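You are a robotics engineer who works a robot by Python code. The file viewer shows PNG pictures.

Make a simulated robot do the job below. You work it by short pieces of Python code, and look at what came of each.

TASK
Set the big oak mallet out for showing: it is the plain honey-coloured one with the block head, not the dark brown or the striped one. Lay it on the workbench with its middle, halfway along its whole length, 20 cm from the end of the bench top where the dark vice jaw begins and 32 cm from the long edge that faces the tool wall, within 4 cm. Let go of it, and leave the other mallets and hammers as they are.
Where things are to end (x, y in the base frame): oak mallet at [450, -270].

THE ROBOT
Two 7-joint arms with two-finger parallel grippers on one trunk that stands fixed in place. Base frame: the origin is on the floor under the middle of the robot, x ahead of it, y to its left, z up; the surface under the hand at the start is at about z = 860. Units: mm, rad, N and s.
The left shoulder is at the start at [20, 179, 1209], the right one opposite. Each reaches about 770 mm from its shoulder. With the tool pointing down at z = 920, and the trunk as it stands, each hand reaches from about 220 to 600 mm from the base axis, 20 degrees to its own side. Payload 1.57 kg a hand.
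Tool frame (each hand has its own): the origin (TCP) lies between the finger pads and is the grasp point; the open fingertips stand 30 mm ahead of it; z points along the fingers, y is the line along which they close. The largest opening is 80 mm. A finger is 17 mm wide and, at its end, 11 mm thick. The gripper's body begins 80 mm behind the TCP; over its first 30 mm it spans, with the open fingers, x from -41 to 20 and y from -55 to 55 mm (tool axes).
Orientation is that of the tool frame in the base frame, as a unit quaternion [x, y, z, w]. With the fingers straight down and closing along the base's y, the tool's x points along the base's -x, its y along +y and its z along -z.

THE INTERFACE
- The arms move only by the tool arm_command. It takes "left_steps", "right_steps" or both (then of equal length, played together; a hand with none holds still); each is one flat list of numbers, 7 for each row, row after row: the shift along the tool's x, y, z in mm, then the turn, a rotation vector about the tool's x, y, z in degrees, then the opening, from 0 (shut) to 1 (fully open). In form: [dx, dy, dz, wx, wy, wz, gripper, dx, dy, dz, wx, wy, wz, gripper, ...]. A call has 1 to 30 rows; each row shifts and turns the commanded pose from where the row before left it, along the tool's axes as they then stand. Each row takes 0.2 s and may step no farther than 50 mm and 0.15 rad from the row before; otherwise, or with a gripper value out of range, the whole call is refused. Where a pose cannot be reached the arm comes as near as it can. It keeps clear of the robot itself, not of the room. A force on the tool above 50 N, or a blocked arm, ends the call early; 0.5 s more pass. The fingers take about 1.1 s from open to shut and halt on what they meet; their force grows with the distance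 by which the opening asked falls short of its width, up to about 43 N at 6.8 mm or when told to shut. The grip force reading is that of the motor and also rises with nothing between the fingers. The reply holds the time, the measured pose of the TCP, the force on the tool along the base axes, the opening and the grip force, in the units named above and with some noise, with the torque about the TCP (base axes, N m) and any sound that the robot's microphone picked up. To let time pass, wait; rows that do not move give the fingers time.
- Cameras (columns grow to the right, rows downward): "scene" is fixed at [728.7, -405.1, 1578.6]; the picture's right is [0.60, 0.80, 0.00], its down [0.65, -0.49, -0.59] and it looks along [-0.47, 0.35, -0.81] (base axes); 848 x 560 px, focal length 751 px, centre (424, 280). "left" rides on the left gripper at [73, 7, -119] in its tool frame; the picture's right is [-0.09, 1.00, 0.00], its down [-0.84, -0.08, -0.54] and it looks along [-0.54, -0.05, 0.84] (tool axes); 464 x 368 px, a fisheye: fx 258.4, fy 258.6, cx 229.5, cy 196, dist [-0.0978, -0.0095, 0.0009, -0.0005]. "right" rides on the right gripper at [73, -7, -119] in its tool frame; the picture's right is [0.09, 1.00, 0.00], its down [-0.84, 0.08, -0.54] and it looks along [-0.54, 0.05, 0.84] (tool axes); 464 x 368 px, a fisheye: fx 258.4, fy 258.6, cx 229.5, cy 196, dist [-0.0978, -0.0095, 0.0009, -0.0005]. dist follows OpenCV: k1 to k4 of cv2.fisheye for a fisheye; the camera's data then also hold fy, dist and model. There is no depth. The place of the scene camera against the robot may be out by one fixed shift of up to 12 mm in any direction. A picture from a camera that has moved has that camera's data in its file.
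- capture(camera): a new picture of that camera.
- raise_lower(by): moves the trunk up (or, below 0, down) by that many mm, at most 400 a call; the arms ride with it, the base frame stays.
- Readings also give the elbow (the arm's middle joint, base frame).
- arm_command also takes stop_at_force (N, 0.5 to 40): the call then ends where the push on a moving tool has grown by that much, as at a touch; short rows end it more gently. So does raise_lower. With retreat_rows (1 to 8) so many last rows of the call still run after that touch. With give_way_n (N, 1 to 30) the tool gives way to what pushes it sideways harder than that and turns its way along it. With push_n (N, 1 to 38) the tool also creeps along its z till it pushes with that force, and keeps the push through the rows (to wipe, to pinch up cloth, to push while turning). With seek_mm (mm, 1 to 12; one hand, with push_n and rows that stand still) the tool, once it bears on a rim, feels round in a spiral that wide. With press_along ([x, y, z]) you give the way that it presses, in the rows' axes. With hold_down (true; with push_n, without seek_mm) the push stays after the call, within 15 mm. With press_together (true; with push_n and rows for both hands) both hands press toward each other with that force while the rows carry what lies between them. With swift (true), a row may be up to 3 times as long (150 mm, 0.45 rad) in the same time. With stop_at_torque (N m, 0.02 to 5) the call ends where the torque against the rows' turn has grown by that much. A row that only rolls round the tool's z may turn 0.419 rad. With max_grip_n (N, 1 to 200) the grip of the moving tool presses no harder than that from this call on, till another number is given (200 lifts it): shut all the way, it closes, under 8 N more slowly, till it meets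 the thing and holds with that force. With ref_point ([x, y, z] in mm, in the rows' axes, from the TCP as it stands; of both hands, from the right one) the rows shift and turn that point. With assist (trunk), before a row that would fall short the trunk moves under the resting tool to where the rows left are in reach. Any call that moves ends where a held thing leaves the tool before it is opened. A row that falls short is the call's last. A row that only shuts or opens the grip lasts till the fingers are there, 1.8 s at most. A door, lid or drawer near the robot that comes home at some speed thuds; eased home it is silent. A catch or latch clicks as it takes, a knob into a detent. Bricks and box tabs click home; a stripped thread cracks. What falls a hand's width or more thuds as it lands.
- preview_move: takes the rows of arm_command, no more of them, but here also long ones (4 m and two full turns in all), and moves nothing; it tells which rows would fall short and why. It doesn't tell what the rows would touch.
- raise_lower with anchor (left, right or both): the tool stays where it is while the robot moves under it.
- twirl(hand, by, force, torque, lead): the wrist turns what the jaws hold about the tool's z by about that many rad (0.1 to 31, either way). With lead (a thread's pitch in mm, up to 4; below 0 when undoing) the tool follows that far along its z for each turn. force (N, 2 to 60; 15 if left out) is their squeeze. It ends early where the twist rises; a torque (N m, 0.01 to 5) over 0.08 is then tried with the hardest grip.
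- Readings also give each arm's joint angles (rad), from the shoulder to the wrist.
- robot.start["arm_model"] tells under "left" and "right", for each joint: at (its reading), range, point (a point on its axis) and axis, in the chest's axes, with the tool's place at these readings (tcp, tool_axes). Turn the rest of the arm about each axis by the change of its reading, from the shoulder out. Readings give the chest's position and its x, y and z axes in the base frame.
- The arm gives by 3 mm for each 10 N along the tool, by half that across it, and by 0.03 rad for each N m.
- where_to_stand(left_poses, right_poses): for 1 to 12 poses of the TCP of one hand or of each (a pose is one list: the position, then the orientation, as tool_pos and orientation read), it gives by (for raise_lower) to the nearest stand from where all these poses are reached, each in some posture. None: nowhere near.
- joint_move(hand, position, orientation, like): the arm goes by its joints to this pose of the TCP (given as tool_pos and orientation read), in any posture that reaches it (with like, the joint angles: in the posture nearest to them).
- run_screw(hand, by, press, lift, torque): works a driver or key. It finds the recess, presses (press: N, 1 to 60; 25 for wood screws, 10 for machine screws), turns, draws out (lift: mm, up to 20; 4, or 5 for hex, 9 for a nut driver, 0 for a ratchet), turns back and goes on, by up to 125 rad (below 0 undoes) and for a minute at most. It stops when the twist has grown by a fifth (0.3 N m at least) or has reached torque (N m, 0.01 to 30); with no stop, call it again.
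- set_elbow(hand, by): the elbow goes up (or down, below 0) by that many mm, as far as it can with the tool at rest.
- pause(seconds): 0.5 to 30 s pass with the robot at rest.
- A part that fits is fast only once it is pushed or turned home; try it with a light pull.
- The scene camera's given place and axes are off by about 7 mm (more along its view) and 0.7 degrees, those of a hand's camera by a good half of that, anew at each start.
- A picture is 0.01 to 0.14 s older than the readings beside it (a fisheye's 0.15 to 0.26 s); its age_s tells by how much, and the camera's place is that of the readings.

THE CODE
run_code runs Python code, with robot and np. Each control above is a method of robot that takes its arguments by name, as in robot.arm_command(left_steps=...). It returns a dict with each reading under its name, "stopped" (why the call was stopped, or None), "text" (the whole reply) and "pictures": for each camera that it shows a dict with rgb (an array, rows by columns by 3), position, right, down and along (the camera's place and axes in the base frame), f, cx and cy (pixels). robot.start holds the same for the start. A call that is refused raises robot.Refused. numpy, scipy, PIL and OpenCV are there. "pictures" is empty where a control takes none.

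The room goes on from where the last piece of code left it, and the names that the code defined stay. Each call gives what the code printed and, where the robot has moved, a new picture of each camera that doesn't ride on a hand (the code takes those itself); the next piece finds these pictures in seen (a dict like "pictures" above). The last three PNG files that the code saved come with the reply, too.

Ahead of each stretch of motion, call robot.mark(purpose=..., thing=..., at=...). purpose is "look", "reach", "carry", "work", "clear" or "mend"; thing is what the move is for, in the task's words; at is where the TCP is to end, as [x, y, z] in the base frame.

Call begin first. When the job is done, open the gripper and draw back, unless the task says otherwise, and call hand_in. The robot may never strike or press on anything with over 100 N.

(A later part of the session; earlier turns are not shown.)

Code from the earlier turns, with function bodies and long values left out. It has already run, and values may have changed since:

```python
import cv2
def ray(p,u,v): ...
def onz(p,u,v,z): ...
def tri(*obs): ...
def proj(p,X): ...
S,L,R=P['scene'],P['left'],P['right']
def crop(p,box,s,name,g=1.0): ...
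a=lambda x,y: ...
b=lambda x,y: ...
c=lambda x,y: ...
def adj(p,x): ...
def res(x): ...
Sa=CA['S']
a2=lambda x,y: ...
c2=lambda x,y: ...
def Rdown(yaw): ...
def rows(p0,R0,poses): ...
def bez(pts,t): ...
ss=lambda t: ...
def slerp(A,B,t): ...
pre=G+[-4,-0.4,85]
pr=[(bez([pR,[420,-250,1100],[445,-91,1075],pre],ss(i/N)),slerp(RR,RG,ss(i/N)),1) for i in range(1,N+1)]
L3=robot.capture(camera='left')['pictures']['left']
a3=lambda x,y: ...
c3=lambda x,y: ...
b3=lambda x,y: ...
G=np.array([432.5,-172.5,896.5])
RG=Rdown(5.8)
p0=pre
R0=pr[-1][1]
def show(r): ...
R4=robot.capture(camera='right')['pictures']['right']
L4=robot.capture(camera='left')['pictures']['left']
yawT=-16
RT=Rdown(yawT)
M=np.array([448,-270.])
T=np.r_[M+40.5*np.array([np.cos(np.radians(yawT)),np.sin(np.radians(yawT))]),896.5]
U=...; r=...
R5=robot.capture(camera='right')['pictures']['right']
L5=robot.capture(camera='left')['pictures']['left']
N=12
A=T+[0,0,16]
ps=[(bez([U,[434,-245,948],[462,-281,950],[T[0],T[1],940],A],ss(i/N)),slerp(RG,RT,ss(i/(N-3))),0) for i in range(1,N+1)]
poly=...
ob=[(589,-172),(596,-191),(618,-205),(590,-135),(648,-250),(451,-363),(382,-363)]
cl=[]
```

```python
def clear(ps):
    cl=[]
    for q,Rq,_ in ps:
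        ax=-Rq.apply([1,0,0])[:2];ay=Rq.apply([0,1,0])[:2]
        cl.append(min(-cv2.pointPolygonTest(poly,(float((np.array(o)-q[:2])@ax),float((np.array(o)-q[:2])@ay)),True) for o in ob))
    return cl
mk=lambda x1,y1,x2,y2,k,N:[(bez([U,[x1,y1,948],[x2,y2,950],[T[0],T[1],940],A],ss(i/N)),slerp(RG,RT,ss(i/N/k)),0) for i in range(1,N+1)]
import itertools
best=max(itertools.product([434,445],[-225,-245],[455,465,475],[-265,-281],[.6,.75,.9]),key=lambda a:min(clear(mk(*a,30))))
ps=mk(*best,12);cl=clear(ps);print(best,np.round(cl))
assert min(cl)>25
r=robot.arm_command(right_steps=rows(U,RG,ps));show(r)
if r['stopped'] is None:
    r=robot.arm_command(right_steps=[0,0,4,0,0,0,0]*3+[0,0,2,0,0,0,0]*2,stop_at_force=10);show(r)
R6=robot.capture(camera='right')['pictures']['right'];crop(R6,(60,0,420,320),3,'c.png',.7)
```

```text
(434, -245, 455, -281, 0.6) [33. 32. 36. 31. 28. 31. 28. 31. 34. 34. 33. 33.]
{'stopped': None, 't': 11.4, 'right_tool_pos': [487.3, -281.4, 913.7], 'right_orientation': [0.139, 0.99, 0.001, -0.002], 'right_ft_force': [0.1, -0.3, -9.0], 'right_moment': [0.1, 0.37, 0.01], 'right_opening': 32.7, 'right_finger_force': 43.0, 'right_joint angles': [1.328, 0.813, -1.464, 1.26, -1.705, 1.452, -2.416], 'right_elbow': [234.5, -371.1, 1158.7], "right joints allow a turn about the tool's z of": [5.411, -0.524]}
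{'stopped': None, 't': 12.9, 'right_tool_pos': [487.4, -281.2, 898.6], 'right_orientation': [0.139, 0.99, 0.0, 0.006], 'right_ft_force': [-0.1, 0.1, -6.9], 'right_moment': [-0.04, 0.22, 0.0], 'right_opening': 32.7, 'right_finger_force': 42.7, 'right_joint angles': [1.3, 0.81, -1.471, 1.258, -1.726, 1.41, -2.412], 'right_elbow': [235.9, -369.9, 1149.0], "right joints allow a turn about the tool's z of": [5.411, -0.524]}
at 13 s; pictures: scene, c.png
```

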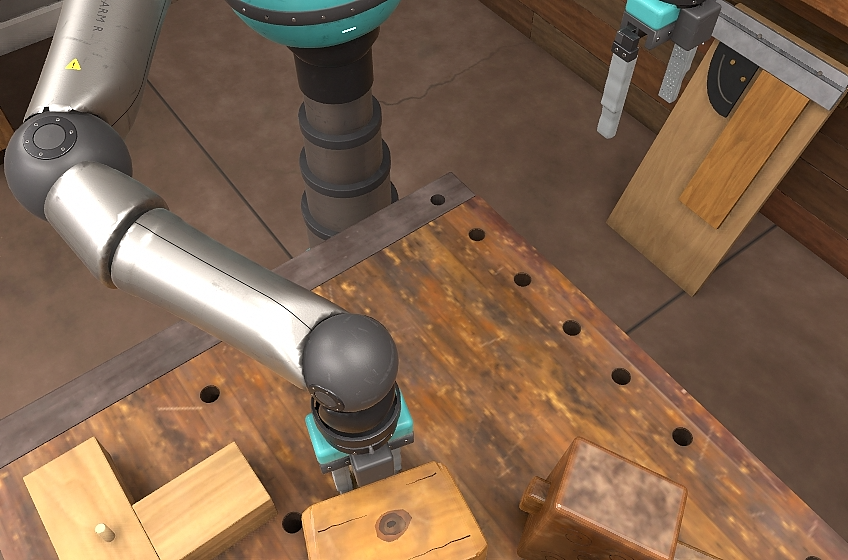

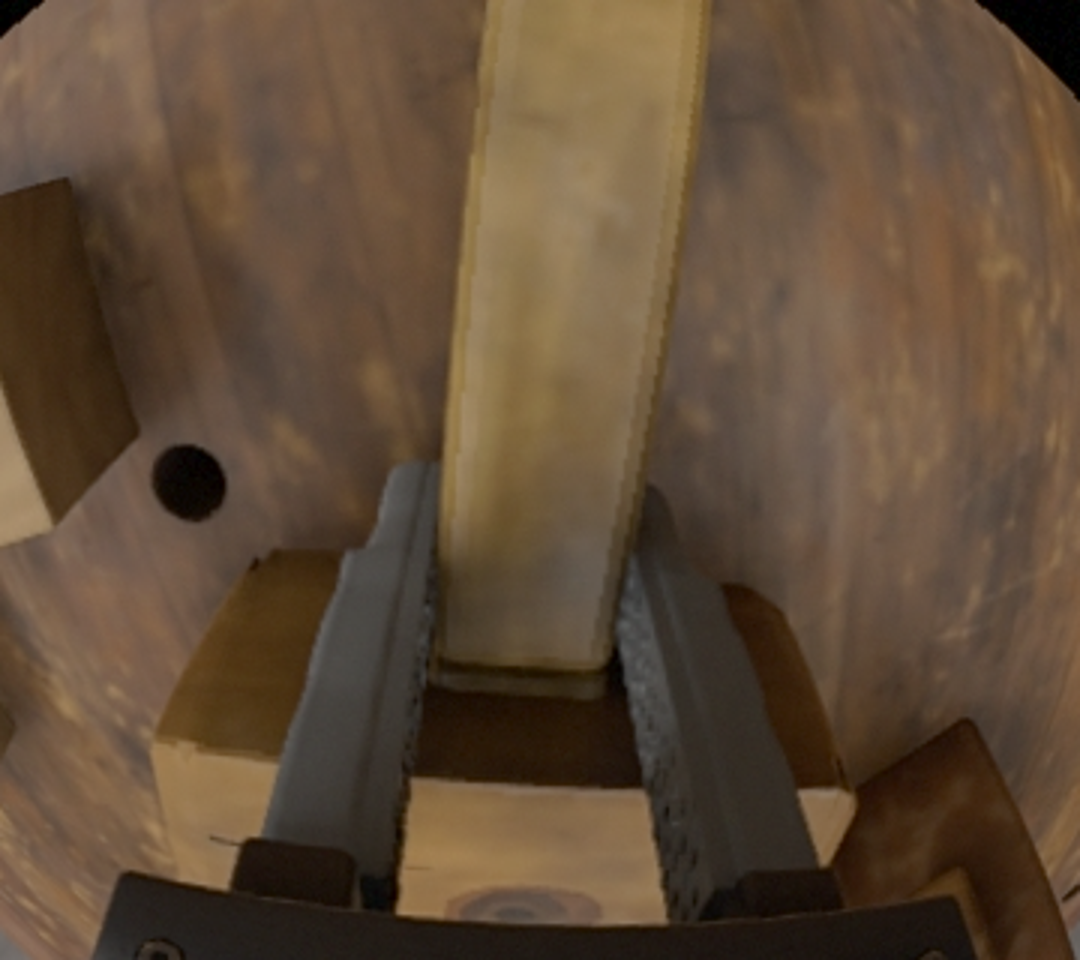

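```python
r=robot.arm_command(right_steps=[0,0,1.3,0,0,0,0]*2,stop_at_force=8);show(r)
```

```text
{'stopped': None, 't': 13.6, 'right_tool_pos': [487.7, -281.0, 898.2], 'right_orientation': [0.14, 0.99, 0.0, 0.007], 'right_ft_force': [-3.4, 0.6, -0.5], 'right_moment': [0.01, -0.37, 0.04], 'right_opening': 32.7, 'right_finger_force': 42.8, 'right_joint angles': [1.299, 0.808, -1.473, 1.253, -1.726, 1.41, -2.41], 'right_elbow': [235.7, -372.3, 1152.2], "right joints allow a turn about the tool's z of": [5.411, -0.524]}
at 14 s; pictures: scene
```

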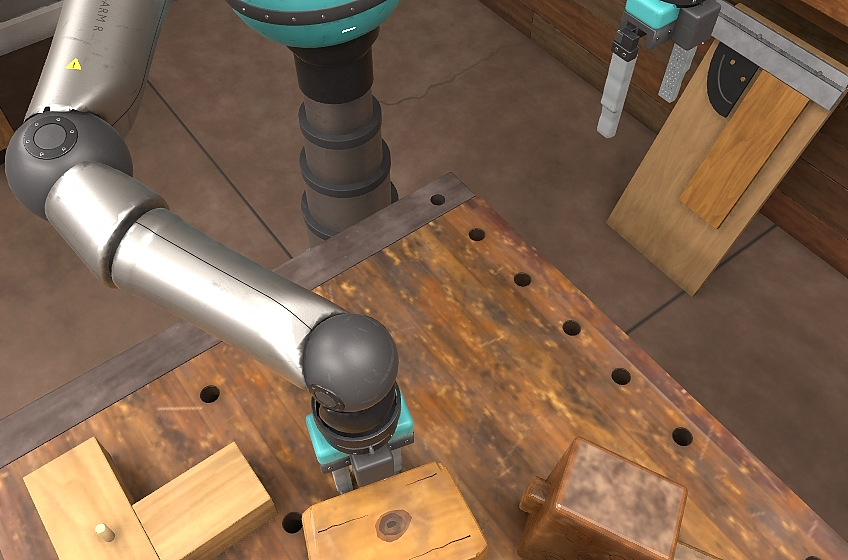

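```python
E=np.array([405,-350,1075.])
robot.mark(purpose="clear",thing="oak mallet",at=[float(v) for v in E])
r=robot.arm_command(right_steps=[0,0,0,0,0,0,0.8]);show(r)
assert r['right_opening']>55
p0=T+[0,0,-2.6];N=11
ps=[(bez([p0,p0+[-10,3,90],p0+[-5,5,150],E],ss(i/N)),RT,0.8+0.2*ss(i/N)) for i in range(1,N+1)]
r=robot.arm_command(right_steps=rows(p0,RT,ps));show(r)
R7=robot.capture(camera='right')['pictures']['right'];crop(R7,(0,0,464,368),3,'c.png',.7)
S7=robot.capture(camera='scene')['pictures']['scene'];crop(S7,(230,290,560,560),4,'a.png')
```

```text
{'stopped': None, 't': 15.2, 'right_tool_pos': [486.8, -280.9, 898.2], 'right_orientation': [0.14, 0.99, 0.001, 0.006], 'right_ft_force': [-0.6, 0.1, 0.2], 'right_mean force': [0.19, 0.28, -1.74], 'right_moment': [0.01, 0.01, -0.01], 'right_opening': 63.9, 'right_finger_force': 0.0, 'right_joint angles': [1.299, 0.808, -1.471, 1.255, -1.724, 1.41, -2.412], 'right_elbow': [235.7, -372.3, 1152.2], "right joints allow a turn about the tool's z of": [5.411, -0.524]}
{'stopped': None, 't': 17.8, 'right_tool_pos': [405.3, -350.1, 1076.1], 'right_orientation': [0.139, 0.99, 0.002, 0.0], 'right_ft_force': [0.2, 0.2, 1.1], 'right_moment': [-0.03, 0.0, -0.02], 'right_opening': 78.4, 'right_finger_force': 0.1, 'right_joint angles': [1.581, 1.173, -1.323, 1.611, -1.552, 1.824, -2.421], 'right_elbow': [157.1, -436.8, 1220.5], "right joints allow a turn about the tool's z of": [5.411, -0.524]}
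at 18 s; pictures: scene, c.png, a.png
```

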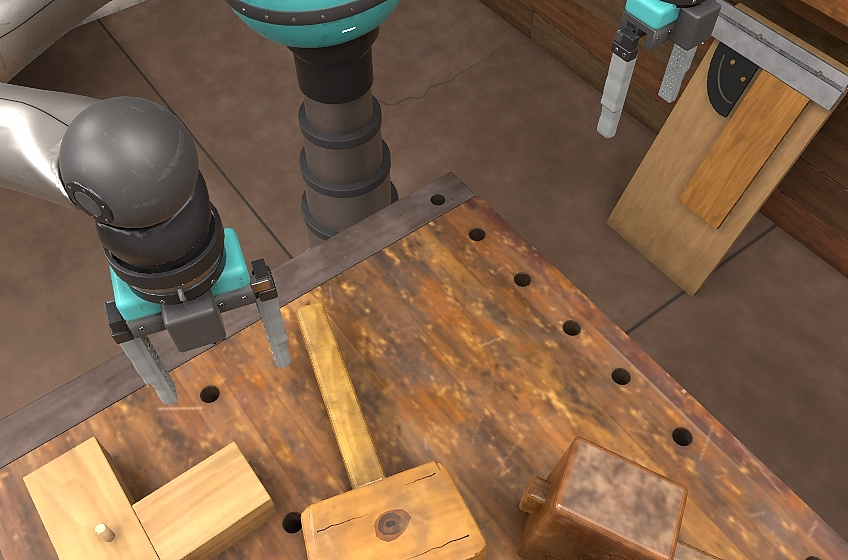

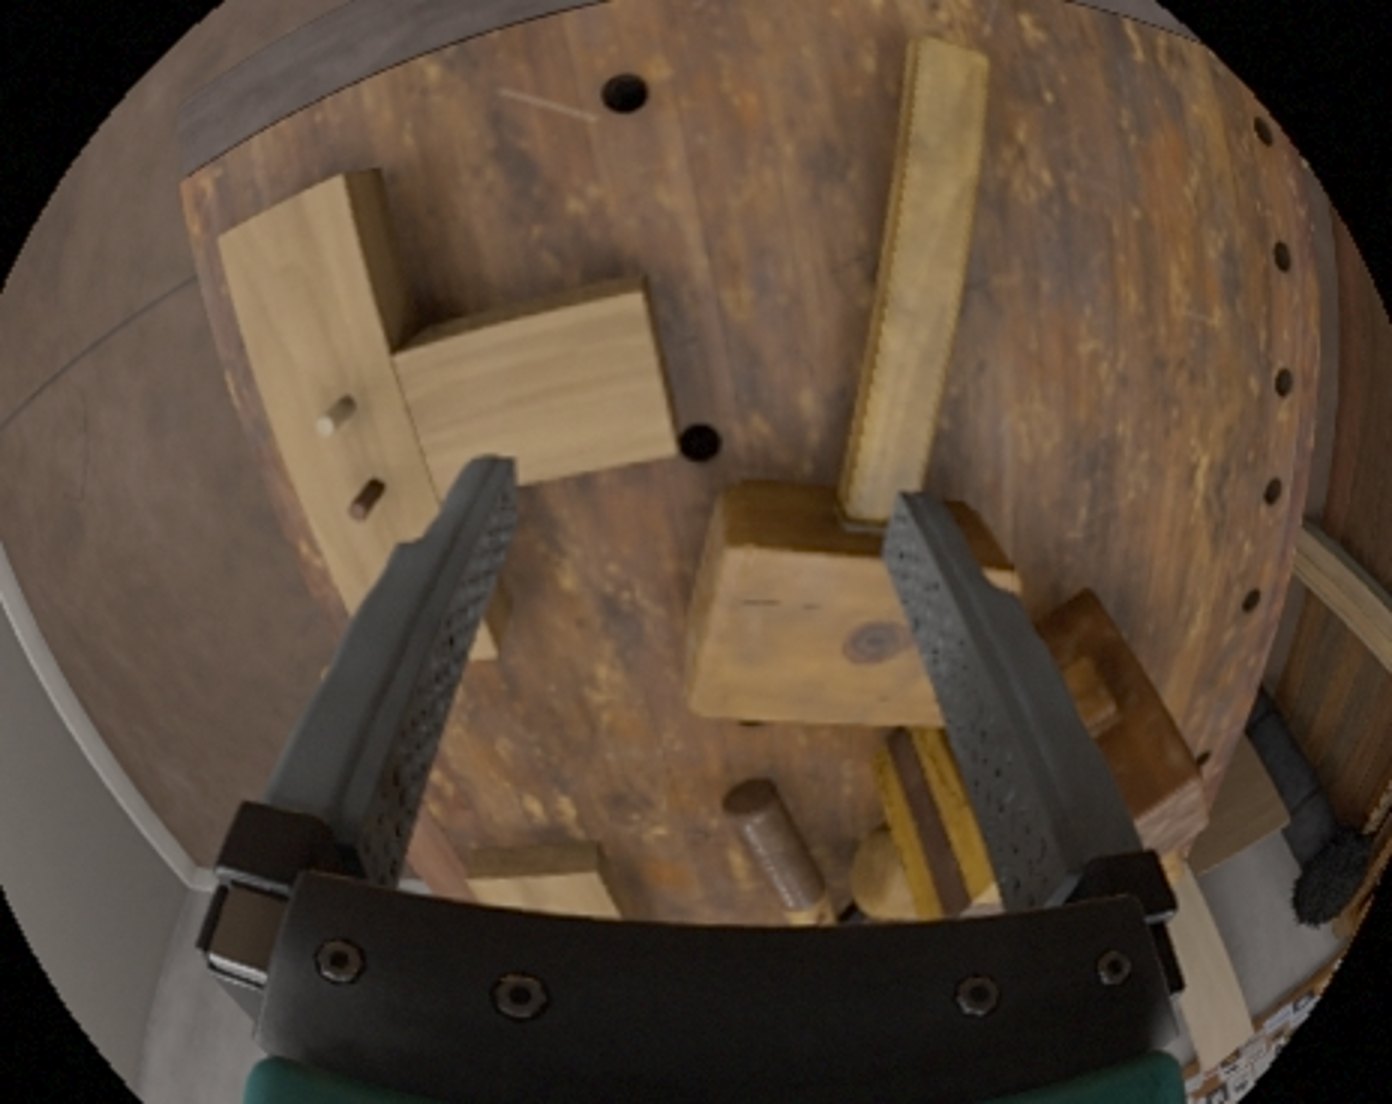

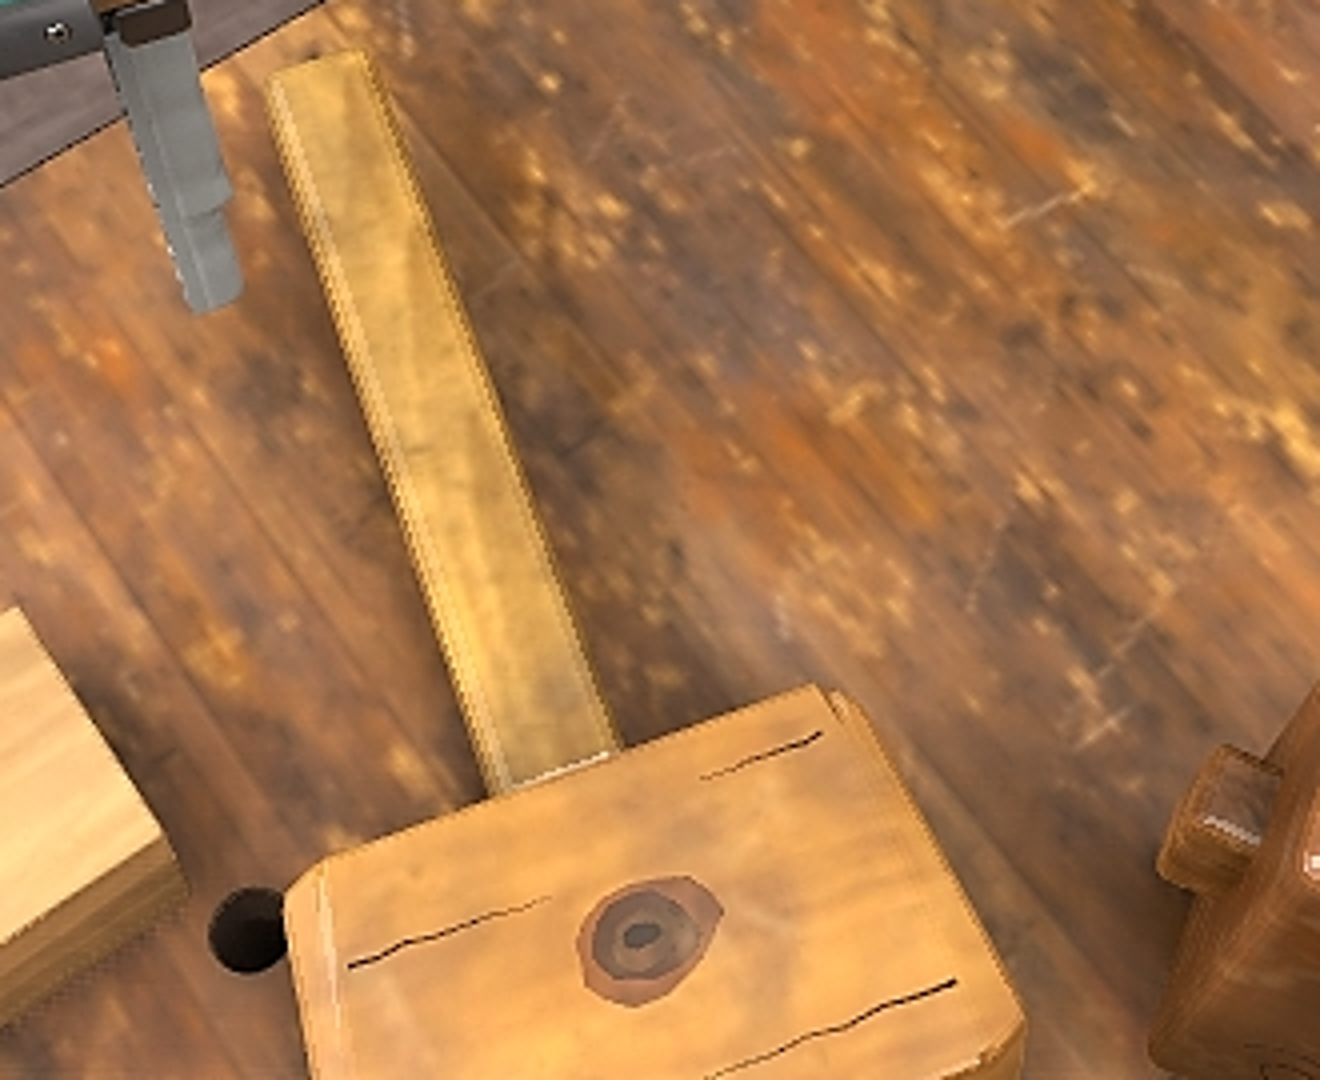

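```python
a7=lambda x,y:(230+x/4,290+y/4)
for e,k in [(onz(Sa,*a7(316,60),904),onz(Sa,*a7(640,936),929.4)),(onz(R7,952/3,46/3,904),onz(R7,874/3,642/3,929.4))]:
    d=(k-e)[:2];print(np.linalg.norm(d));m=e[:2]+d/np.linalg.norm(d)*161.5
    print('middle',m,'from jaw',m[0]-245,'from edge',50-m[1])
print('hammer end',onz(R7,748/3,797/3,875),onz(R,*c2(165,383),875))
print('dark corner',onz(R7,1087/3,590/3,860),onz(L3,*b3(380,925),860))
print('striped',proj(R7,[689,-286.7,860])*3,proj(R7,[649,-254,860])*3)
print('dark diff',np.abs(S7['rgb'][445:560,530:690].astype(int)-S['rgb'][445:560,530:690]).mean())
```

```text
262.6058920946426
middle [ 445.837 -266.885] from jaw 200.83696290981965 from edge 316.8848321821872
263.01138615785845
middle [ 446.886 -266.011] from jaw 201.88570760439893 from edge 316.0108180930522
hammer end [ 694.282 -366.61   875.   ] [ 692.482 -363.749  875.   ]
dark corner [ 591.884 -146.067  860.   ] [ 584.026 -146.131  860.   ]
striped [870.149 753.38 ] [920.516 697.793]
dark diff 4.179510869565218
at 18 s; pictures: none, as the robot has not moved
```

Request:
hand_in()

```text
Handed in.
```

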